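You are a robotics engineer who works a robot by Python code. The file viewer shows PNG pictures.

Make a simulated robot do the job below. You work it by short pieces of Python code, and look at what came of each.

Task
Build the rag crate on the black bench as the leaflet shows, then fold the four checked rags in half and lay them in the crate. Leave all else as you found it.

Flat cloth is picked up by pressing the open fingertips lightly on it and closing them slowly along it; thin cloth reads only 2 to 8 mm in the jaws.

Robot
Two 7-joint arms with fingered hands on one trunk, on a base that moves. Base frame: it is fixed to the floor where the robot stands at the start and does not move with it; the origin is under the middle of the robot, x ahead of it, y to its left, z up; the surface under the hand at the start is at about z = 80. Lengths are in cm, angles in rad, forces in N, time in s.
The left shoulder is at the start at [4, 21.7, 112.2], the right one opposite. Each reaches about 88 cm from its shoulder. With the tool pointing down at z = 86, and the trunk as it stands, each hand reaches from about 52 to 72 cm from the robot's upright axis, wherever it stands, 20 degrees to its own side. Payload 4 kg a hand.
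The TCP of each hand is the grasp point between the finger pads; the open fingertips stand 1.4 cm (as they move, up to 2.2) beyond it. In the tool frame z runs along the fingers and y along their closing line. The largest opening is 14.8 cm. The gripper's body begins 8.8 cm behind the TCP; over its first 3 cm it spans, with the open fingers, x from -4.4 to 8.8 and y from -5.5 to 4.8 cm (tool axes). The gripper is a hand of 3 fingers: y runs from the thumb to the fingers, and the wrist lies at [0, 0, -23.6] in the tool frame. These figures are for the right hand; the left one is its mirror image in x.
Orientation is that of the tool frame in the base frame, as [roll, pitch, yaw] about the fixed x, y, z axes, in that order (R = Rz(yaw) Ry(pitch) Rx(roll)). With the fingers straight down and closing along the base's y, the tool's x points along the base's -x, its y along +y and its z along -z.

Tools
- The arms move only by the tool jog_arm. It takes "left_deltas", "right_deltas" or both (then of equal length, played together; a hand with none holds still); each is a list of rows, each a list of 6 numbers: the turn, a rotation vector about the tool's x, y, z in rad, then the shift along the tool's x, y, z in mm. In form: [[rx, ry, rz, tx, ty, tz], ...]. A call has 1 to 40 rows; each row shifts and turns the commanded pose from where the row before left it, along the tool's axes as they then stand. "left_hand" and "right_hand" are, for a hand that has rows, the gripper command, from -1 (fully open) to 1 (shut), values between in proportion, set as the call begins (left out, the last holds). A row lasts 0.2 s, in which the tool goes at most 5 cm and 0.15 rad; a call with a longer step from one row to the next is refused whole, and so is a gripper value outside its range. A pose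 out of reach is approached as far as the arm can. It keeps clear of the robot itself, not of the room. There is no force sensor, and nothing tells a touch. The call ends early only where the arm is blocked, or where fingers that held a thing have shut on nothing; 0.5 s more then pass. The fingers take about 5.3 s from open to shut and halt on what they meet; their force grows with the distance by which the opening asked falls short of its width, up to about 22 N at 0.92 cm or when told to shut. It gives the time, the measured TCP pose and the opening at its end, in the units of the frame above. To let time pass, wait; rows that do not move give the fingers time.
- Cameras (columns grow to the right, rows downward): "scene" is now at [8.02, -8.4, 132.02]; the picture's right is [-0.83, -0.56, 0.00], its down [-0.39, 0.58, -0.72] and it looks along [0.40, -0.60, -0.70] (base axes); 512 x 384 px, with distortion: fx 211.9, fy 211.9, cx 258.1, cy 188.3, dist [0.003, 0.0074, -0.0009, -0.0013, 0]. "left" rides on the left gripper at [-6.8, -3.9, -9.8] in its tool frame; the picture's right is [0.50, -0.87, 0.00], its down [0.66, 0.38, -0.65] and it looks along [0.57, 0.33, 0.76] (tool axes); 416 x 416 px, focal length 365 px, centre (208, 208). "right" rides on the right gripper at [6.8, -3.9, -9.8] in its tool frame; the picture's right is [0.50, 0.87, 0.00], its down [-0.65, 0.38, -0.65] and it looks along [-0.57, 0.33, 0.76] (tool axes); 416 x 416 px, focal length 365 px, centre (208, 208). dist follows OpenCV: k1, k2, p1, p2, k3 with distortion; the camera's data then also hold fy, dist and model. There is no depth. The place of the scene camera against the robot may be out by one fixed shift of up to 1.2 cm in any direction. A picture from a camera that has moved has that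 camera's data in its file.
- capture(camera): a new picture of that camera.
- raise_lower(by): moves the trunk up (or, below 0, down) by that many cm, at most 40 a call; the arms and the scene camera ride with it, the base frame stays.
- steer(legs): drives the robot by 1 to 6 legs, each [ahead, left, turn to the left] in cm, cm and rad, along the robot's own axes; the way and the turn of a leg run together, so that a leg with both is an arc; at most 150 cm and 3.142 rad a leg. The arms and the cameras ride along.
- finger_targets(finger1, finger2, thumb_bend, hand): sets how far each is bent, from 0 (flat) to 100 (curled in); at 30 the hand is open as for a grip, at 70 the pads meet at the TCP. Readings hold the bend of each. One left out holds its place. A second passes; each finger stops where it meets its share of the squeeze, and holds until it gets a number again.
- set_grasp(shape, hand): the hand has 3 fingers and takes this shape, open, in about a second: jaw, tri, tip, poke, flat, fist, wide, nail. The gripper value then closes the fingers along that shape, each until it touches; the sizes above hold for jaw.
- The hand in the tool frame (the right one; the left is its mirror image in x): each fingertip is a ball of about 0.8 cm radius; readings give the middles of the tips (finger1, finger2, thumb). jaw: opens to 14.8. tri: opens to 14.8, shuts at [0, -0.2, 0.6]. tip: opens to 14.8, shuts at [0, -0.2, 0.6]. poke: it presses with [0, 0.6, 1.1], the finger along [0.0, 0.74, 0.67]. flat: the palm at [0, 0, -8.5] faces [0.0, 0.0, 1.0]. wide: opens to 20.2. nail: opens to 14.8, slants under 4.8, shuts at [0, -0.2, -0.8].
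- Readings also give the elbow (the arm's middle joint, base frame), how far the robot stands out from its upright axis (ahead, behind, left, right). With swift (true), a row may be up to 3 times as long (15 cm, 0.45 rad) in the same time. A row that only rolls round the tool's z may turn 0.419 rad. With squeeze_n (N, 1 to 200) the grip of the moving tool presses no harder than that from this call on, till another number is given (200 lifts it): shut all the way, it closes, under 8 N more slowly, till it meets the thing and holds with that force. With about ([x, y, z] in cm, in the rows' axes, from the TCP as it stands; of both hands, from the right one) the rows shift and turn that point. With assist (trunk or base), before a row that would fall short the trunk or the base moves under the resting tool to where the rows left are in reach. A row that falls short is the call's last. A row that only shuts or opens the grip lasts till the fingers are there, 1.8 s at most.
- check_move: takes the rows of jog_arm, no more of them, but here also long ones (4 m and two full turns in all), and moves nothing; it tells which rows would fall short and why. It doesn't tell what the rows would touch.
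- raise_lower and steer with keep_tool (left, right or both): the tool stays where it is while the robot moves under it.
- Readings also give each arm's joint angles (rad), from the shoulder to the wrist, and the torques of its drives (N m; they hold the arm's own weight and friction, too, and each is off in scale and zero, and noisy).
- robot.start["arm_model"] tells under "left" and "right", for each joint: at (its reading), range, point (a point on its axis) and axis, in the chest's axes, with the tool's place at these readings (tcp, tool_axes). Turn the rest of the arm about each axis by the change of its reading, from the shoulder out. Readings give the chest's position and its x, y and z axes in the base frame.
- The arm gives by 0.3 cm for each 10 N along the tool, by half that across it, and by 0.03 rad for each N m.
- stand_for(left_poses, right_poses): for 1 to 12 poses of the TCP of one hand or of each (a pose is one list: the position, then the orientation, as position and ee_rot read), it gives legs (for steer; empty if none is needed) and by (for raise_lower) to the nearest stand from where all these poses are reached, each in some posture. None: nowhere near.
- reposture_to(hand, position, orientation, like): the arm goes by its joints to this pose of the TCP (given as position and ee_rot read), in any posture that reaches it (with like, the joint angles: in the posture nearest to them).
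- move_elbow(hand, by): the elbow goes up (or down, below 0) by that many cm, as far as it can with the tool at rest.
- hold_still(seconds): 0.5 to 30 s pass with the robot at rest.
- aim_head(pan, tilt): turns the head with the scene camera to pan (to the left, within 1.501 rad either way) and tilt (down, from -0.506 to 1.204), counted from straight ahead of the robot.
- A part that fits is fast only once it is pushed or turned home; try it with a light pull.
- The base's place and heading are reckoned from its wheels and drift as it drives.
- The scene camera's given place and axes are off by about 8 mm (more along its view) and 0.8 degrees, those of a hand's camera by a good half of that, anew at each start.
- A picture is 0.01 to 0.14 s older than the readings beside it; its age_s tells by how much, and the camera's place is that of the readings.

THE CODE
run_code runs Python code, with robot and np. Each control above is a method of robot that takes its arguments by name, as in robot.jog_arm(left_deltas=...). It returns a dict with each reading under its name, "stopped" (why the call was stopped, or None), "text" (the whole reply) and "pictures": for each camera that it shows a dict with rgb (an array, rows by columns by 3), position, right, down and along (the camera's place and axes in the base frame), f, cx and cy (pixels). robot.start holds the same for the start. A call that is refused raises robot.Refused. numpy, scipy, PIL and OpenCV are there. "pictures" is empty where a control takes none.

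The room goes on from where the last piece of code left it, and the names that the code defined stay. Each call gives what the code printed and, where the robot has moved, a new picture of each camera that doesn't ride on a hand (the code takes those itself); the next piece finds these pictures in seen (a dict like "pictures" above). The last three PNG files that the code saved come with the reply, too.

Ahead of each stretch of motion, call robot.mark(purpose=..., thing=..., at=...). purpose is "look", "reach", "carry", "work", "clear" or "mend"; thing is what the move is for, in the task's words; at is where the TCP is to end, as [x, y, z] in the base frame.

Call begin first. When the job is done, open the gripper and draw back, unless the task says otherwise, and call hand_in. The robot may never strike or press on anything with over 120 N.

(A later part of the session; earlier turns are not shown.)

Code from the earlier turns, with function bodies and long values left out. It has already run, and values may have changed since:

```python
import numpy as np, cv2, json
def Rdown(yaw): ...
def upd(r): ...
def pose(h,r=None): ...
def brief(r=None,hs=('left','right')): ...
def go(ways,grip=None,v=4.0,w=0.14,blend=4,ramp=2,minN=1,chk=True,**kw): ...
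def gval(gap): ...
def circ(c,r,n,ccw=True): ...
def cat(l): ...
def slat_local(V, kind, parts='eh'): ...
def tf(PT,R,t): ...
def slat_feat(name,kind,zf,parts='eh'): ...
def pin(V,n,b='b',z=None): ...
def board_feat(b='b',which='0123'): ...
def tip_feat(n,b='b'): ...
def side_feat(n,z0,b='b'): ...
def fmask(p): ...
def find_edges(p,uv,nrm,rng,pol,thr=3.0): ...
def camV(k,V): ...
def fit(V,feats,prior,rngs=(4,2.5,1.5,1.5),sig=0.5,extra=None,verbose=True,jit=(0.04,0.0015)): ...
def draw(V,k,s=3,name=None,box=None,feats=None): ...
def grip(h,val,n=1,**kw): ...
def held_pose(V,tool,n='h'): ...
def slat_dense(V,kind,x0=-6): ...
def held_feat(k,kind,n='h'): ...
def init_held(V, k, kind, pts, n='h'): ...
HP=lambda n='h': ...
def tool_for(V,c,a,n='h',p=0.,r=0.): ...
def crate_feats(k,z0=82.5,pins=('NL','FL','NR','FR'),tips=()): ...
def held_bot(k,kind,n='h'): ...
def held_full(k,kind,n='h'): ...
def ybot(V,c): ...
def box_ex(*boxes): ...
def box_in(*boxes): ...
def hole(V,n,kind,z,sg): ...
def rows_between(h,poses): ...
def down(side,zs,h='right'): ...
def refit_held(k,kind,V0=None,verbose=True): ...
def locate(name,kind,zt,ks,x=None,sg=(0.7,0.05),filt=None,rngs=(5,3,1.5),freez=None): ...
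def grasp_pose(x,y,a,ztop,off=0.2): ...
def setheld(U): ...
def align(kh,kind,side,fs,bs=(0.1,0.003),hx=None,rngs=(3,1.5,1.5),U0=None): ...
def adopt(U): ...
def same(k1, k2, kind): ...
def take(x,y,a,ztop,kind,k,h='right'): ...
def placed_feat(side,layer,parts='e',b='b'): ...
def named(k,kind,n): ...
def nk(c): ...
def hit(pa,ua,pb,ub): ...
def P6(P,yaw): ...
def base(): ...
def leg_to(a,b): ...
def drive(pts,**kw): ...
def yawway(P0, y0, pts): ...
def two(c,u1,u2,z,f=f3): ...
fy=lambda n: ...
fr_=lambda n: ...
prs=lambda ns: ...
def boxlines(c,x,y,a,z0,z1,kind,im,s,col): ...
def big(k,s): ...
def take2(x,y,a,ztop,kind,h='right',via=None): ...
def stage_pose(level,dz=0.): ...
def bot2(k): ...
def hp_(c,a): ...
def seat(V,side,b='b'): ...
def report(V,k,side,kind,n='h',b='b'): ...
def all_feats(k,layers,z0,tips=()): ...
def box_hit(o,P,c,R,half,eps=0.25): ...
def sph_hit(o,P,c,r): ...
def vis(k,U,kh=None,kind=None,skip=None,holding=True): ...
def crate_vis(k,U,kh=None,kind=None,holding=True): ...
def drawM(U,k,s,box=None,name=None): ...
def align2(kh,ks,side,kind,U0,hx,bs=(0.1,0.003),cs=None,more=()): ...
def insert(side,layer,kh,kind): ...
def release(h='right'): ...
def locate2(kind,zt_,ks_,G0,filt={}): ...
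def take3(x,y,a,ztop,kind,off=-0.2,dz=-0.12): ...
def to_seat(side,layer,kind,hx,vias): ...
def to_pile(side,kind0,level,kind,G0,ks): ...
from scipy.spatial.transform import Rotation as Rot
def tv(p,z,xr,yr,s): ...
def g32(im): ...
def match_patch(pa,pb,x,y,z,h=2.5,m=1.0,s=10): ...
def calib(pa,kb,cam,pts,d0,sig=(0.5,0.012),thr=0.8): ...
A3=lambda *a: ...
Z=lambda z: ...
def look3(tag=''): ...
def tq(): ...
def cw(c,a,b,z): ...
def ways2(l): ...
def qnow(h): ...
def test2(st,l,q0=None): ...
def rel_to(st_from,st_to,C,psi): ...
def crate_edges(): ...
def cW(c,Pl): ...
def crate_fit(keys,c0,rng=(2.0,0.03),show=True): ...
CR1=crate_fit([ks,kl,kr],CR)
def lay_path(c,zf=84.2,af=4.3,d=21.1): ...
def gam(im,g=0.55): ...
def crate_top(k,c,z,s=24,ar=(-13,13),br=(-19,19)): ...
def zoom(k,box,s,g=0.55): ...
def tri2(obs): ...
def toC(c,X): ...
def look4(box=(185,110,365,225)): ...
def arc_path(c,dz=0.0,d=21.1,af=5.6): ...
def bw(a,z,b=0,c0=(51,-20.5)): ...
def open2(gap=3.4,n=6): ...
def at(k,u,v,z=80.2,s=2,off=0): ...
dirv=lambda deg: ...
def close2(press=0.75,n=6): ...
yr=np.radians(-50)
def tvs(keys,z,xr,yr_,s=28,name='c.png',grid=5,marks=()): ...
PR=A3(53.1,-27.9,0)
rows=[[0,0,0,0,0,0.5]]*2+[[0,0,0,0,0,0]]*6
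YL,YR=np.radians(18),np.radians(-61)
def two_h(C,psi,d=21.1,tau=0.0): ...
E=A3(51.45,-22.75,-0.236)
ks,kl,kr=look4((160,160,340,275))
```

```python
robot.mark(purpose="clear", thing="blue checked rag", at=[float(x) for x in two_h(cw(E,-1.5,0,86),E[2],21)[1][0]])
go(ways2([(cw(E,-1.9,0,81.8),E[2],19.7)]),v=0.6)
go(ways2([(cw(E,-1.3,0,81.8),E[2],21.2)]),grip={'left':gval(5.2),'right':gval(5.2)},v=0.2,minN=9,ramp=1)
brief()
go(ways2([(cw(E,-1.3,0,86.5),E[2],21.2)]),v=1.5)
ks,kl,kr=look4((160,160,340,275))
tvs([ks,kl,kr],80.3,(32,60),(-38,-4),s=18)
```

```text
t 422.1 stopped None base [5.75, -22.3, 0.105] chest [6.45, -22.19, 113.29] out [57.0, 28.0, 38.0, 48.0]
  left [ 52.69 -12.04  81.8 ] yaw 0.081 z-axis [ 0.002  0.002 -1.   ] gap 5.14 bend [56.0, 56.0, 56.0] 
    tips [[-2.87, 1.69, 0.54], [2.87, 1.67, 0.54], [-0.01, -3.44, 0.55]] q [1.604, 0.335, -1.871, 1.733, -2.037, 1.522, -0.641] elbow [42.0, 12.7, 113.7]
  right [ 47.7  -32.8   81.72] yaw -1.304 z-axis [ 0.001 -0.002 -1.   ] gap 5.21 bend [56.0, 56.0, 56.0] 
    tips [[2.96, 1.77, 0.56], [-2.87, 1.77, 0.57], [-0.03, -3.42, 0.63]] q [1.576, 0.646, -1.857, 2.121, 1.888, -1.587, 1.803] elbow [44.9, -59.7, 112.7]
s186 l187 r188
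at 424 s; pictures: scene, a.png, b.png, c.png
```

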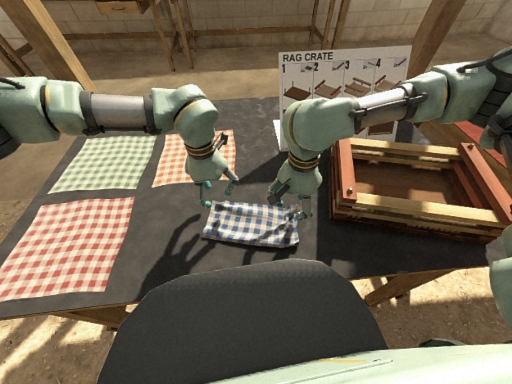

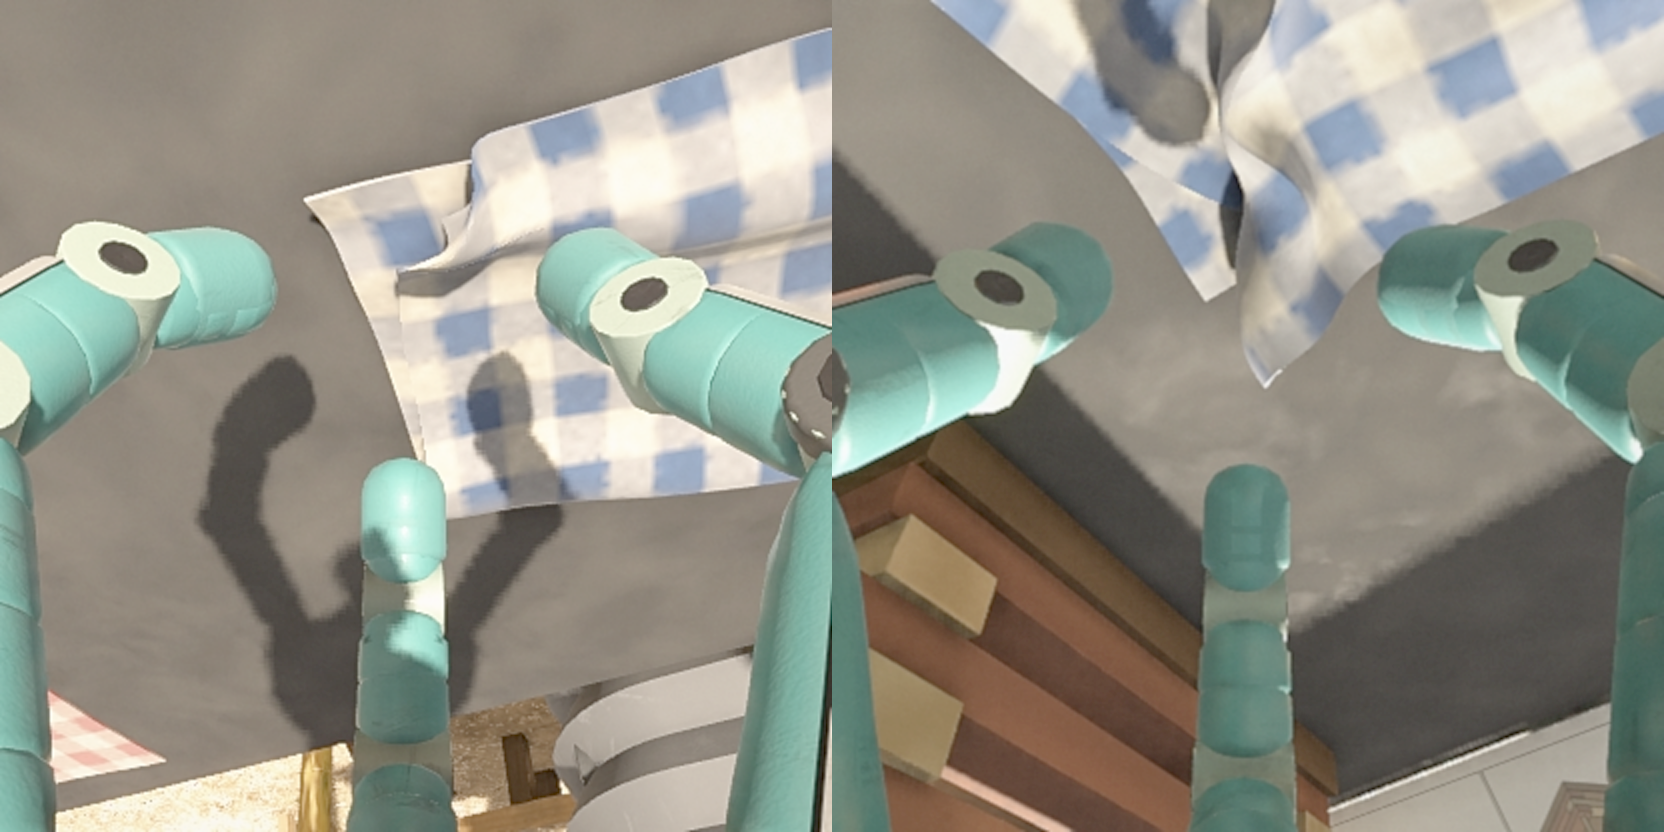

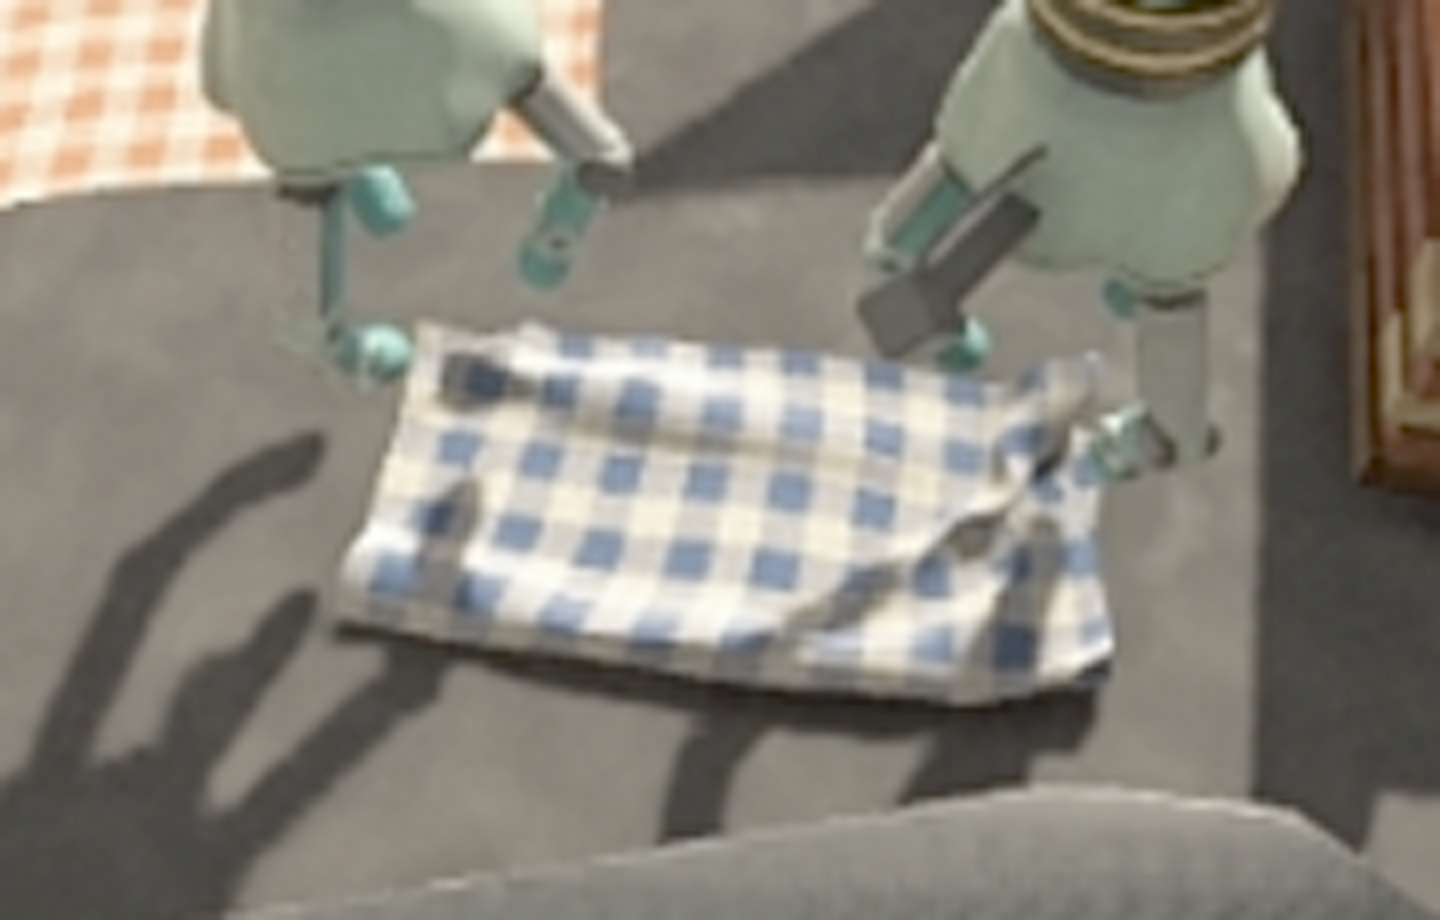

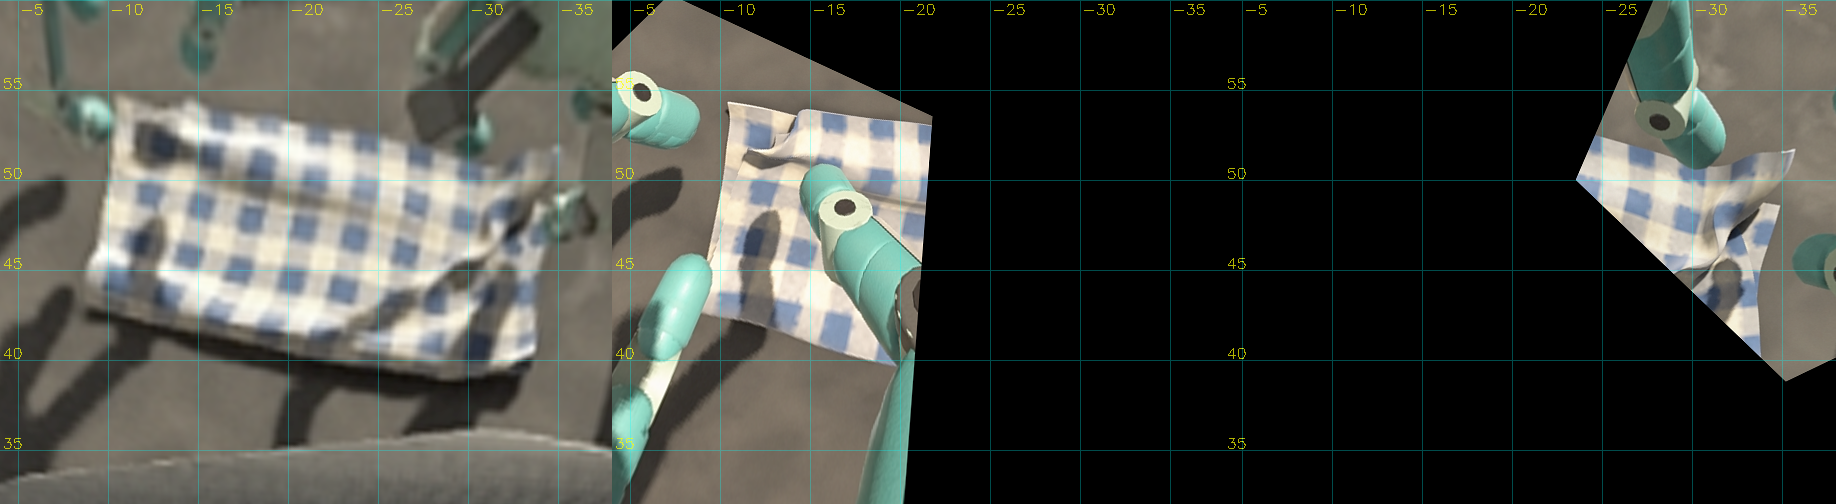

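```python
Cq=cw(E,-2.2,0,0)
robot.mark(purpose="reach", thing="blue checked rag", at=[float(x) for x in two_h(Cq+Z(81.4),E[2],20.2)[1][0]])
go(ways2([(Cq+Z(83.5),E[2],20.4),(Cq+Z(81.45),E[2],20.4)]),v=1.2,blend=1)
brief()
def close_in(din=0.7,press=1.0,n=9):
    (Pl,Rl),(Pr,Rr)=pose('left'),pose('right'); e=(Pr-Pl)*[1,1,0]; e/=np.linalg.norm(e)
    dl=(Rl.T@(e*din*10-Z(press)))/n; dr=(Rr.T@(-e*din*10-Z(press)))/n
    return upd(robot.jog_arm(left_deltas=[[0,0,0,*map(float,dl)]]*n+[[0]*6]*2,right_deltas=[[0,0,0,*map(float,dr)]]*n+[[0]*6]*2,left_hand=1,right_hand=1))
close_in(); brief()
robot.mark(purpose="carry", thing="blue checked rag", at=[float(x) for x in two_h(cw(CR1,5,0,84.5),CR1[2])[1][0]])
go(ways2([(cw(E,-3.2,0,85.5),E[2],19.0)]),v=1.0); brief()
ks,kl,kr=look4((160,160,340,275))
```

```text
t 425.7 stopped None base [5.75, -22.3, 0.105] chest [6.37, -22.18, 113.3] out [56.0, 28.0, 38.0, 48.0]
  left [ 51.61 -12.35  81.71] yaw 0.081 z-axis [-0.001 -0.007 -1.   ] gap 5.28 bend [56.0, 56.0, 56.0] 
    tips [[-2.87, 1.69, 0.54], [2.97, 1.84, 0.52], [-0.01, -3.44, 0.55]] q [1.6, 0.342, -1.869, 1.772, -2.046, 1.517, -0.606] elbow [41.9, 12.9, 113.5]
  right [ 46.93 -32.15  81.66] yaw -1.295 z-axis [ 0.001 -0.004 -1.   ] gap 5.21 bend [56.0, 56.0, 56.0] 
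    tips [[2.95, 1.75, 0.59], [-2.87, 1.77, 0.57], [-0.03, -3.42, 0.63]] q [1.583, 0.623, -1.873, 2.136, 1.88, -1.574, 1.824] elbow [45.3, -59.0, 112.9]
t 430.4 stopped None base [5.75, -22.3, 0.105] chest [6.4, -22.2, 113.29] out [56.0, 28.0, 37.0, 47.0]
  left [ 51.51 -12.98  81.46] yaw 0.083 z-axis [-0.004 -0.006 -1.   ] gap 1.89 bend [75.0, 68.0, 64.0] 
    tips [[0.11, -0.11, 0.1], [1.28, 0.72, 0.23], [-0.05, -1.54, 0.32]] q [1.593, 0.326, -1.869, 1.766, -2.047, 1.517, -0.593] elbow [42.1, 12.4, 113.3]
  right [ 47.06 -31.55  81.52] yaw -1.295 z-axis [ 0.002 -0.005 -1.   ] gap 0.94 bend [67.0, 70.0, 70.0] 
    tips [[1.42, 0.84, 0.13], [-0.96, 0.22, 0.35], [0.0, 0.26, 0.23]] q [1.581, 0.604, -1.874, 2.126, 1.878, -1.573, 1.834] elbow [45.6, -58.3, 112.8]
t 432.2 stopped None base [5.75, -22.3, 0.105] chest [6.47, -22.18, 114.01] out [55.0, 28.0, 38.0, 47.0]
  left [ 50.61 -12.78  85.39] yaw 0.072 z-axis [-0.002  0.003 -1.   ] gap 1.85 bend [75.0, 68.0, 64.0] 
    tips [[0.11, -0.11, 0.1], [1.42, 0.59, 0.22], [-0.05, -1.54, 0.32]] q [1.66, 0.34, -1.85, 1.827, -2.016, 1.562, -0.59] elbow [41.8, 12.9, 116.4]
  right [ 46.2  -31.09  85.34] yaw -1.306 z-axis [-0.001 -0.002 -1.   ] gap 0.94 bend [67.0, 70.0, 70.0] 
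    tips [[1.42, 0.84, 0.13], [-0.96, 0.22, 0.35], [0.02, 0.38, 0.16]] q [1.642, 0.602, -1.841, 2.175, 1.965, -1.613, 1.892] elbow [45.6, -58.3, 115.6]
s189 l190 r191
at 432 s; pictures: scene, a.png, b.png
```

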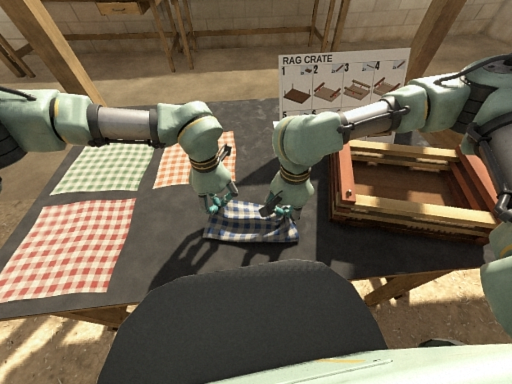

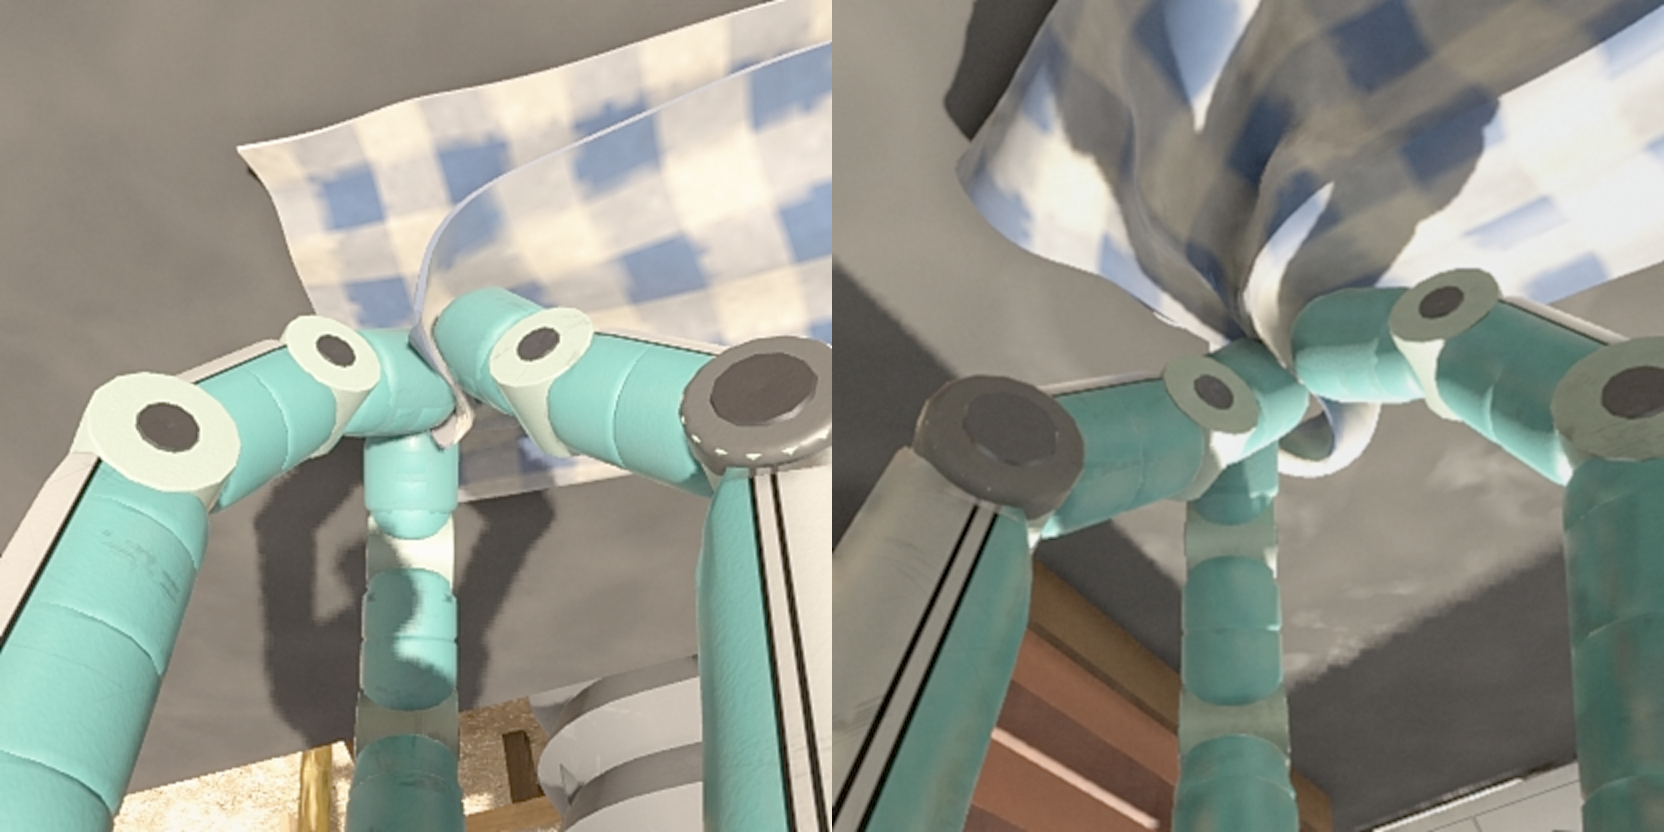

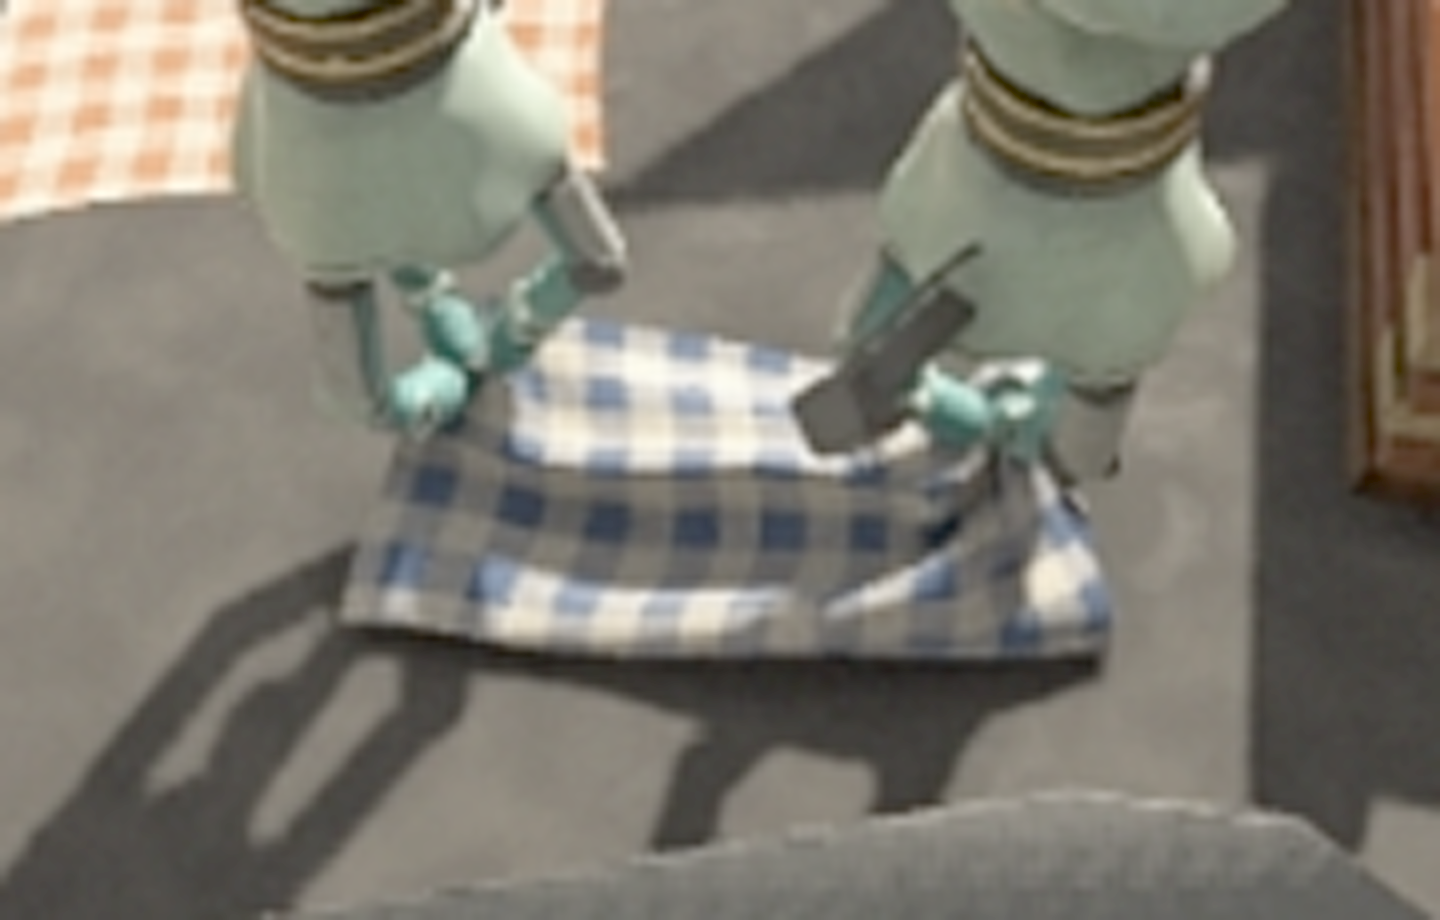

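```python
BL=at(kl,237,148,80.7); e1=at(kl,313,312); e2=at(kl,600,52); print(BL,e1,e2)
u1=(e1-BL)*[1,1,0]; u1/=np.linalg.norm(u1); u2=(e2-BL)*[1,1,0]; u2/=np.linalg.norm(u2); bis=(u1+u2)/np.linalg.norm(u1+u2); ab=np.degrees(np.arctan2(bis[1],bis[0])); print(ab)
PL=BL*[1,1,0]+4.8*bis; yl=np.radians(ab+180-30); print(PL,np.degrees(yl))
robot.mark(purpose="mend", thing="blue checked rag", at=[float(PL[0]),float(PL[1]),81.4])
Pr,Rr=pose('right')
go({'left':[(PL+Z(82.3)-0.6*bis,Rdown(yl))],'right':[(Pr+A3(0.4,0.3,-2),Rr)]},v=1.0)
go({'left':[(PL+Z(82.6),Rdown(yl))]},grip={'left':gval(5.2)},v=0.1,minN=8,ramp=1)
go({'left':[(PL+Z(81.4),Rdown(yl))]},v=0.6)
brief()
ks,kl,kr=look4((160,160,340,275))
```

```text
[ 54.273 -10.92   80.7  ] [ 50.014 -10.08   80.2  ] [ 52.725 -17.988  80.2  ]
-146.75678638538616
[ 50.259 -13.551   0.   ] 3.243213614613836
t 437.9 stopped None base [5.75, -22.3, 0.105] chest [6.39, -22.19, 114.02] out [54.0, 28.0, 36.0, 47.0]
  left [ 50.23 -13.64  81.72] yaw 0.054 z-axis [-0.005  0.005 -1.   ] gap 5.21 bend [56.0, 56.0, 56.0] 
    tips [[-3.11, 1.67, 0.58], [2.99, 1.64, 0.58], [-0.01, -3.44, 0.66]] q [1.59, 0.309, -1.88, 1.799, -2.065, 1.518, -0.567] elbow [42.3, 11.8, 113.9]
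  right [ 46.57 -30.82  83.41] yaw -1.304 z-axis [-0.     0.007 -1.   ] gap 0.94 bend [67.0, 70.0, 70.0] 
    tips [[1.42, 0.84, 0.13], [-0.96, 0.22, 0.35], [0.02, 0.38, 0.16]] q [1.592, 0.597, -1.847, 2.145, 1.908, -1.592, 1.871] elbow [45.7, -58.1, 113.9]
s192 l193 r194
at 438 s; pictures: scene, a.png, b.png
```

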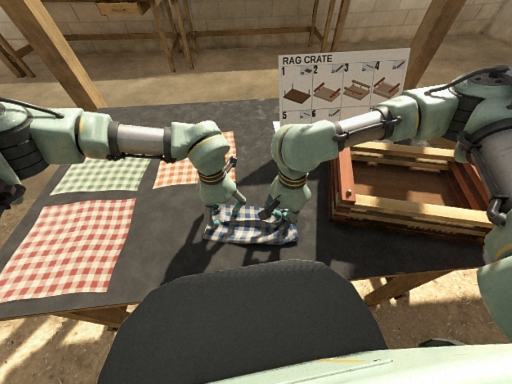

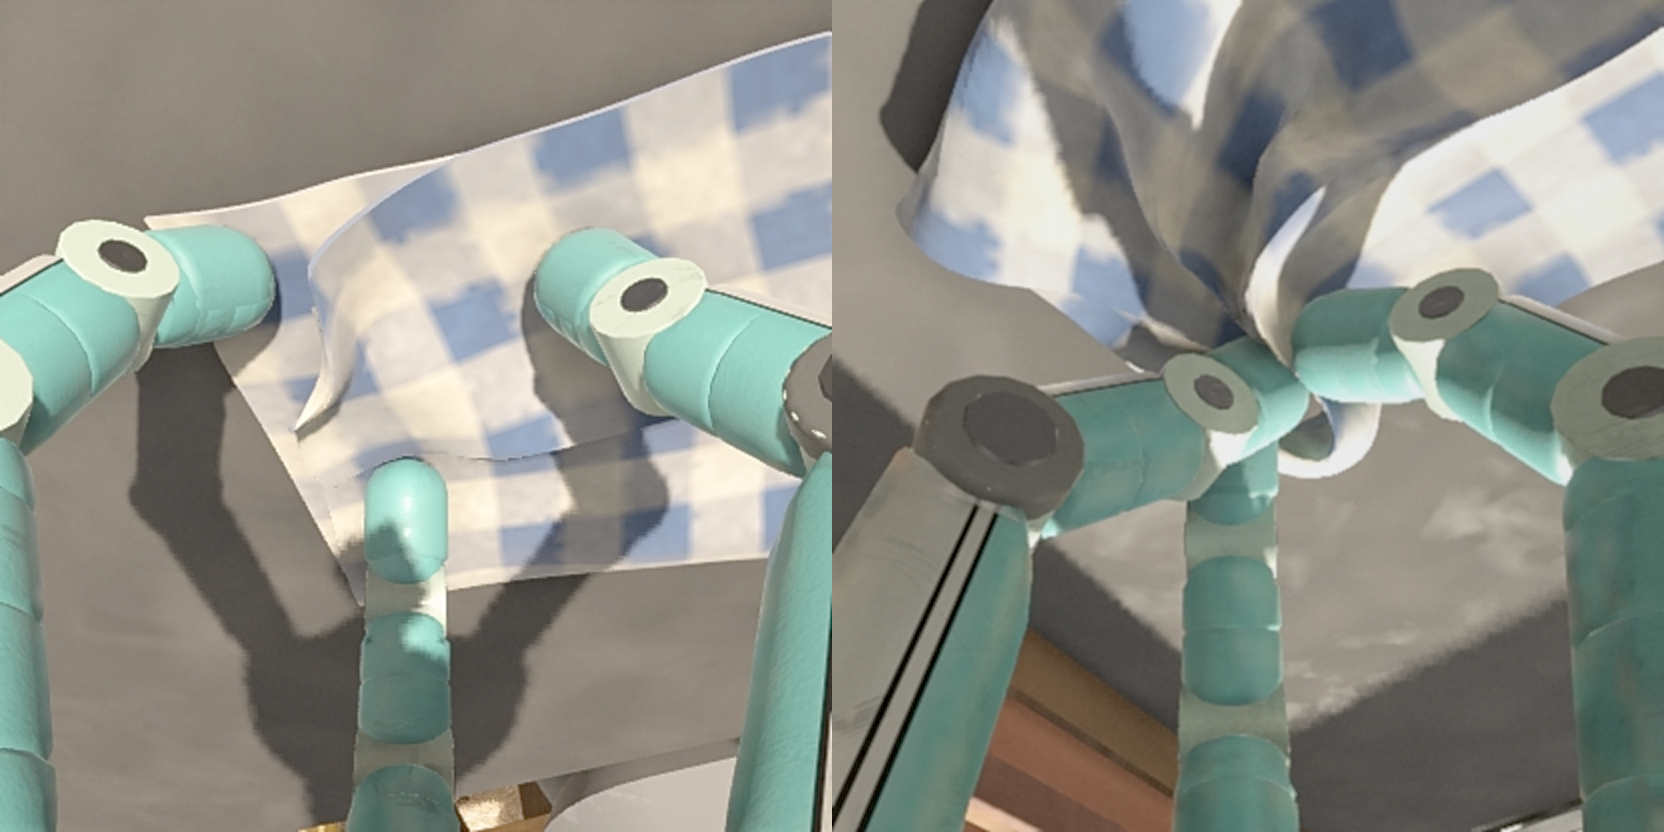

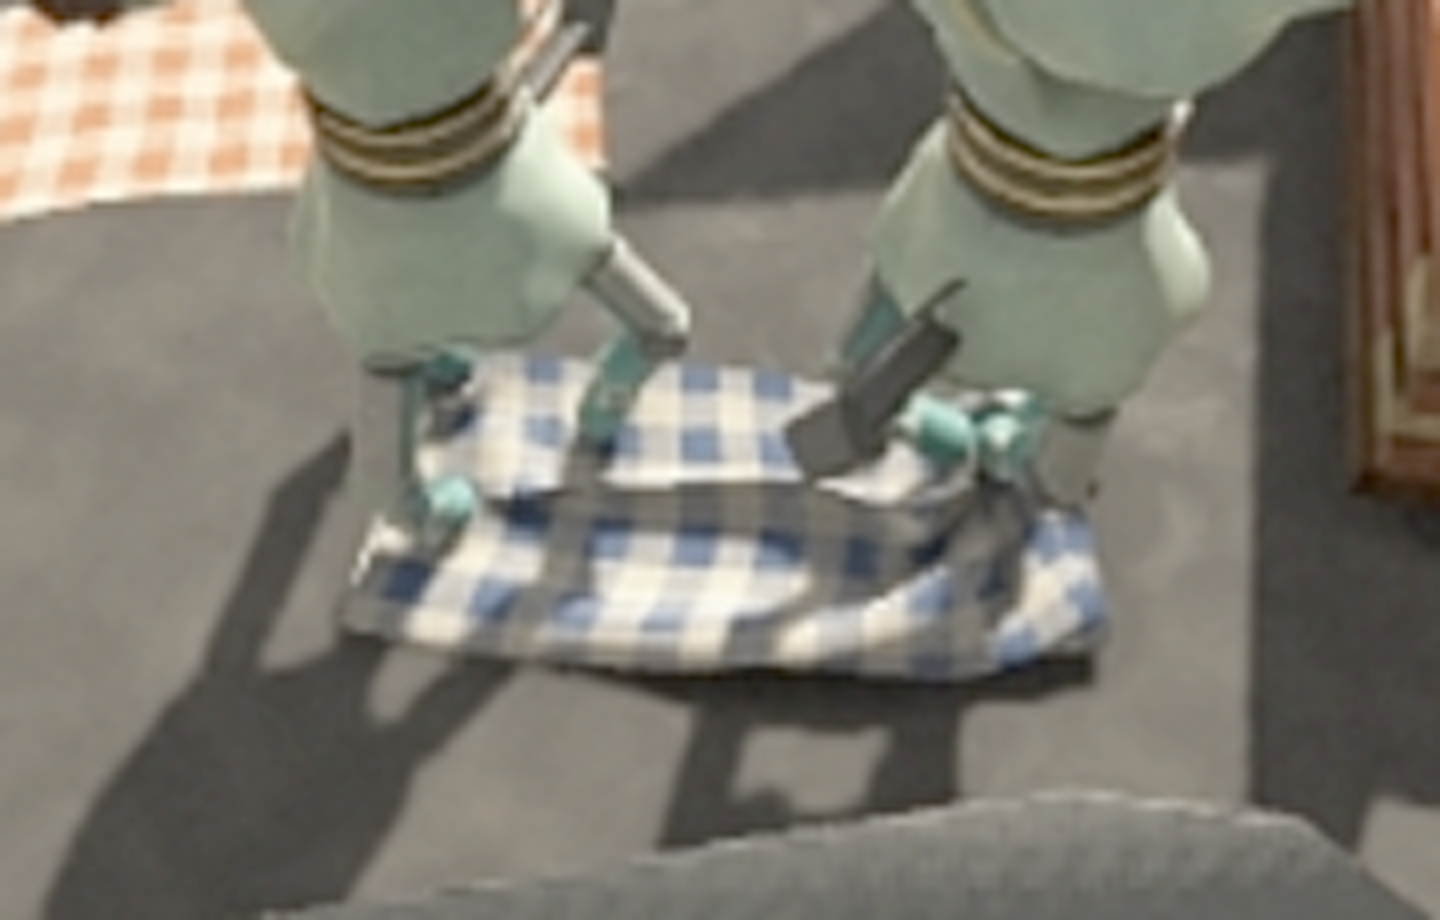

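```python
rows=[[0,0,0,0,0,0.5]]*2+[[0,0,0,0,0,0]]*6
upd(robot.jog_arm(left_deltas=rows,left_hand=1)); brief(hs=('left',))
Pr,Rr=pose('right')
go({'left':[(PL+A3(-0.5,0,86),Rdown(yl))],'right':[(Pr*[1,1,0]+A3(-0.5,0,86),Rr)]},v=1.0); brief()
ks,kl,kr=look4((160,160,340,275))
```

```text
t 442.6 stopped None base [5.75, -22.3, 0.105] chest [6.39, -22.27, 114.01] out [54.0, 28.0, 36.0, 47.0]
  left [ 50.23 -14.18  81.8 ] yaw 0.051 z-axis [-0.004 -0.009 -1.   ] gap 0.0 bend [74.0, 86.0, 81.0] 
    tips [[0.23, 0.87, -0.21], [-2.15, -1.24, -1.19], [-0.07, -0.22, 0.53]] q [1.588, 0.307, -1.873, 1.801, -2.063, 1.508, -0.564] elbow [42.3, 11.7, 113.8]
STOPPED stopped in row 7 (right hand): the held thing left the tool; the commanded pose is now the measured one
t 445.0 stopped stopped in row 7 (right hand): the held thing left the tool; the commanded pose is now the measured one base [5.75, -22.3, 0.105] chest [6.47, -22.19, 114.01] out [54.0, 28.0, 37.0, 47.0]
  left [ 49.75 -13.01  85.44] yaw 0.060 z-axis [-0.006  0.012 -1.   ] gap 0.0 bend [81.0, 86.0, 89.0] 
    tips [[1.35, 0.19, -0.95], [-2.39, -1.38, -1.23], [0.06, 0.39, 0.28]] q [1.665, 0.333, -1.855, 1.854, -2.018, 1.567, -0.572] elbow [41.9, 12.6, 116.6]
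  right [ 46.12 -30.77  85.99] yaw -1.304 z-axis [-0.001  0.004 -1.   ] gap 0.0 bend [66.0, 67.0, 71.0] 
    tips [[1.24, 0.68, 0.57], [-1.17, 0.39, 0.72], [0.01, -0.19, 0.51]] q [1.662, 0.597, -1.841, 2.176, 1.981, -1.606, 1.894] elbow [45.6, -58.1, 116.1]
s195 l196 r197
at 446 s; pictures: scene, a.png, b.png
```

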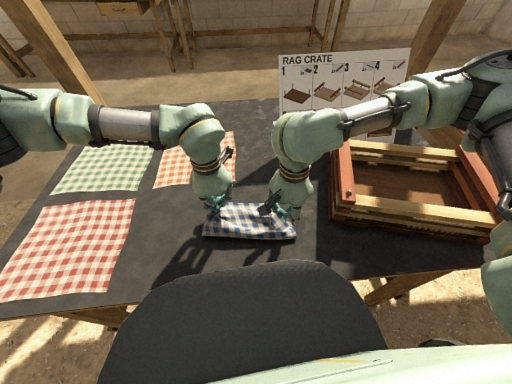

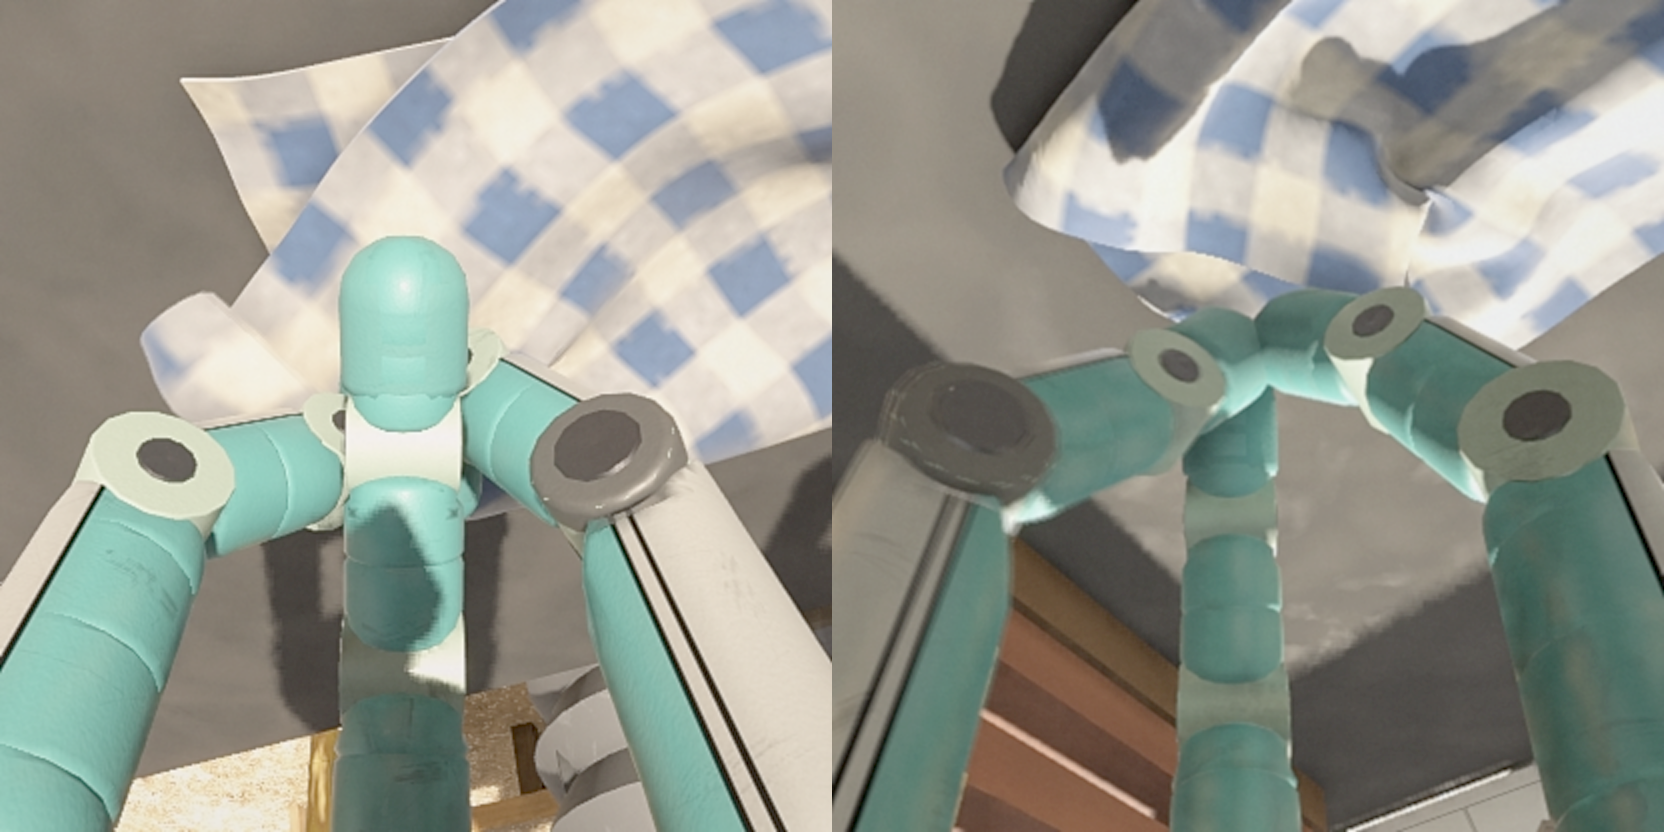

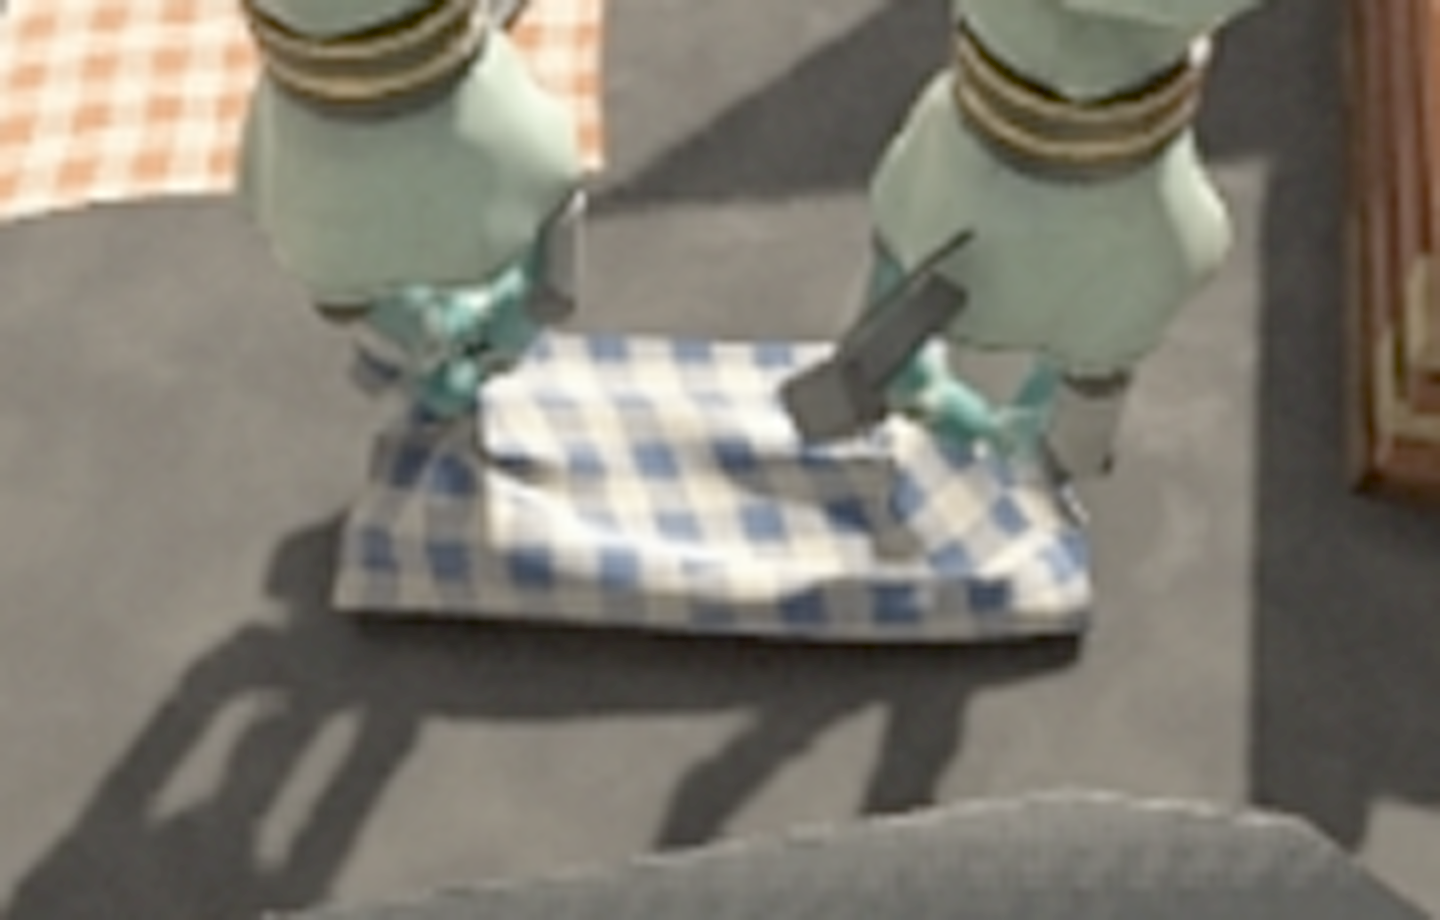

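```python
Pl,Rl=pose('left'); Pr,Rr=pose('right')
robot.mark(purpose="mend", thing="blue checked rag", at=[float(Pl[0]+2.8),float(Pl[1]-1.2),84])
go({'left':[(Pl*[1,1,0]+A3(2.8,-1.2,83.8),Rl)],'right':[(Pr+A3(3,-1,2),Rr)]},grip={'right':gval(5.2)},v=1.0)
upd(robot.jog_arm(left_deltas=[[0]*6]*4,left_hand=gval(5.2))); brief()
Pl,Rl=pose('left'); Pr,Rr=pose('right')
go({'left':[(Pl+A3(1.5,1.5,7),Rl)],'right':[(Pr+A3(1,0,3),Rr)]},v=1.6); brief()
ks,kl,kr=look4((160,160,340,275))
tvs([ks,kl,kr],80.3,(32,60),(-38,-4),s=18)
```

```text
t 450.1 stopped None base [5.75, -22.3, 0.105] chest [6.48, -22.2, 114.01] out [57.0, 28.0, 35.0, 48.0]
  left [ 52.59 -14.2   83.81] yaw 0.060 z-axis [-0.006  0.012 -1.   ] gap 5.11 bend [56.0, 56.0, 56.0] 
    tips [[-3.02, 1.72, 0.62], [2.92, 1.74, 0.64], [0.01, -3.45, 0.63]] q [1.632, 0.276, -1.866, 1.709, -2.005, 1.546, -0.646] elbow [42.7, 10.6, 115.4]
  right [ 49.12 -31.75  87.97] yaw -1.304 z-axis [-0.002  0.005 -1.   ] gap 5.14 bend [56.0, 56.0, 56.0] 
    tips [[2.91, 1.71, 0.57], [-2.96, 1.72, 0.61], [-0.05, -3.39, 0.58]] q [1.702, 0.625, -1.822, 2.087, 2.061, -1.63, 1.773] elbow [45.1, -59.0, 117.4]
t 451.9 stopped None base [5.75, -22.3, 0.105] chest [6.48, -22.2, 114.01] out [58.0, 28.0, 37.0, 48.0]
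  left [ 54.05 -12.76  90.83] yaw 0.062 z-axis [-0.006  0.012 -1.   ] gap 5.11 bend [56.0, 56.0, 56.0] 
    tips [[-3.02, 1.72, 0.62], [2.92, 1.74, 0.64], [0.01, -3.45, 0.63]] q [1.763, 0.309, -1.827, 1.686, -1.901, 1.635, -0.768] elbow [41.8, 11.7, 120.2]
  right [ 50.08 -31.8   90.97] yaw -1.304 z-axis [-0.002  0.005 -1.   ] gap 5.14 bend [56.0, 56.0, 56.0] 
    tips [[2.91, 1.71, 0.57], [-2.96, 1.72, 0.61], [-0.05, -3.39, 0.58]] q [1.77, 0.625, -1.81, 2.054, 2.155, -1.658, 1.74] elbow [44.8, -59.0, 119.6]
s198 l199 r200
at 452 s; pictures: scene, a.png, b.png, c.png
```

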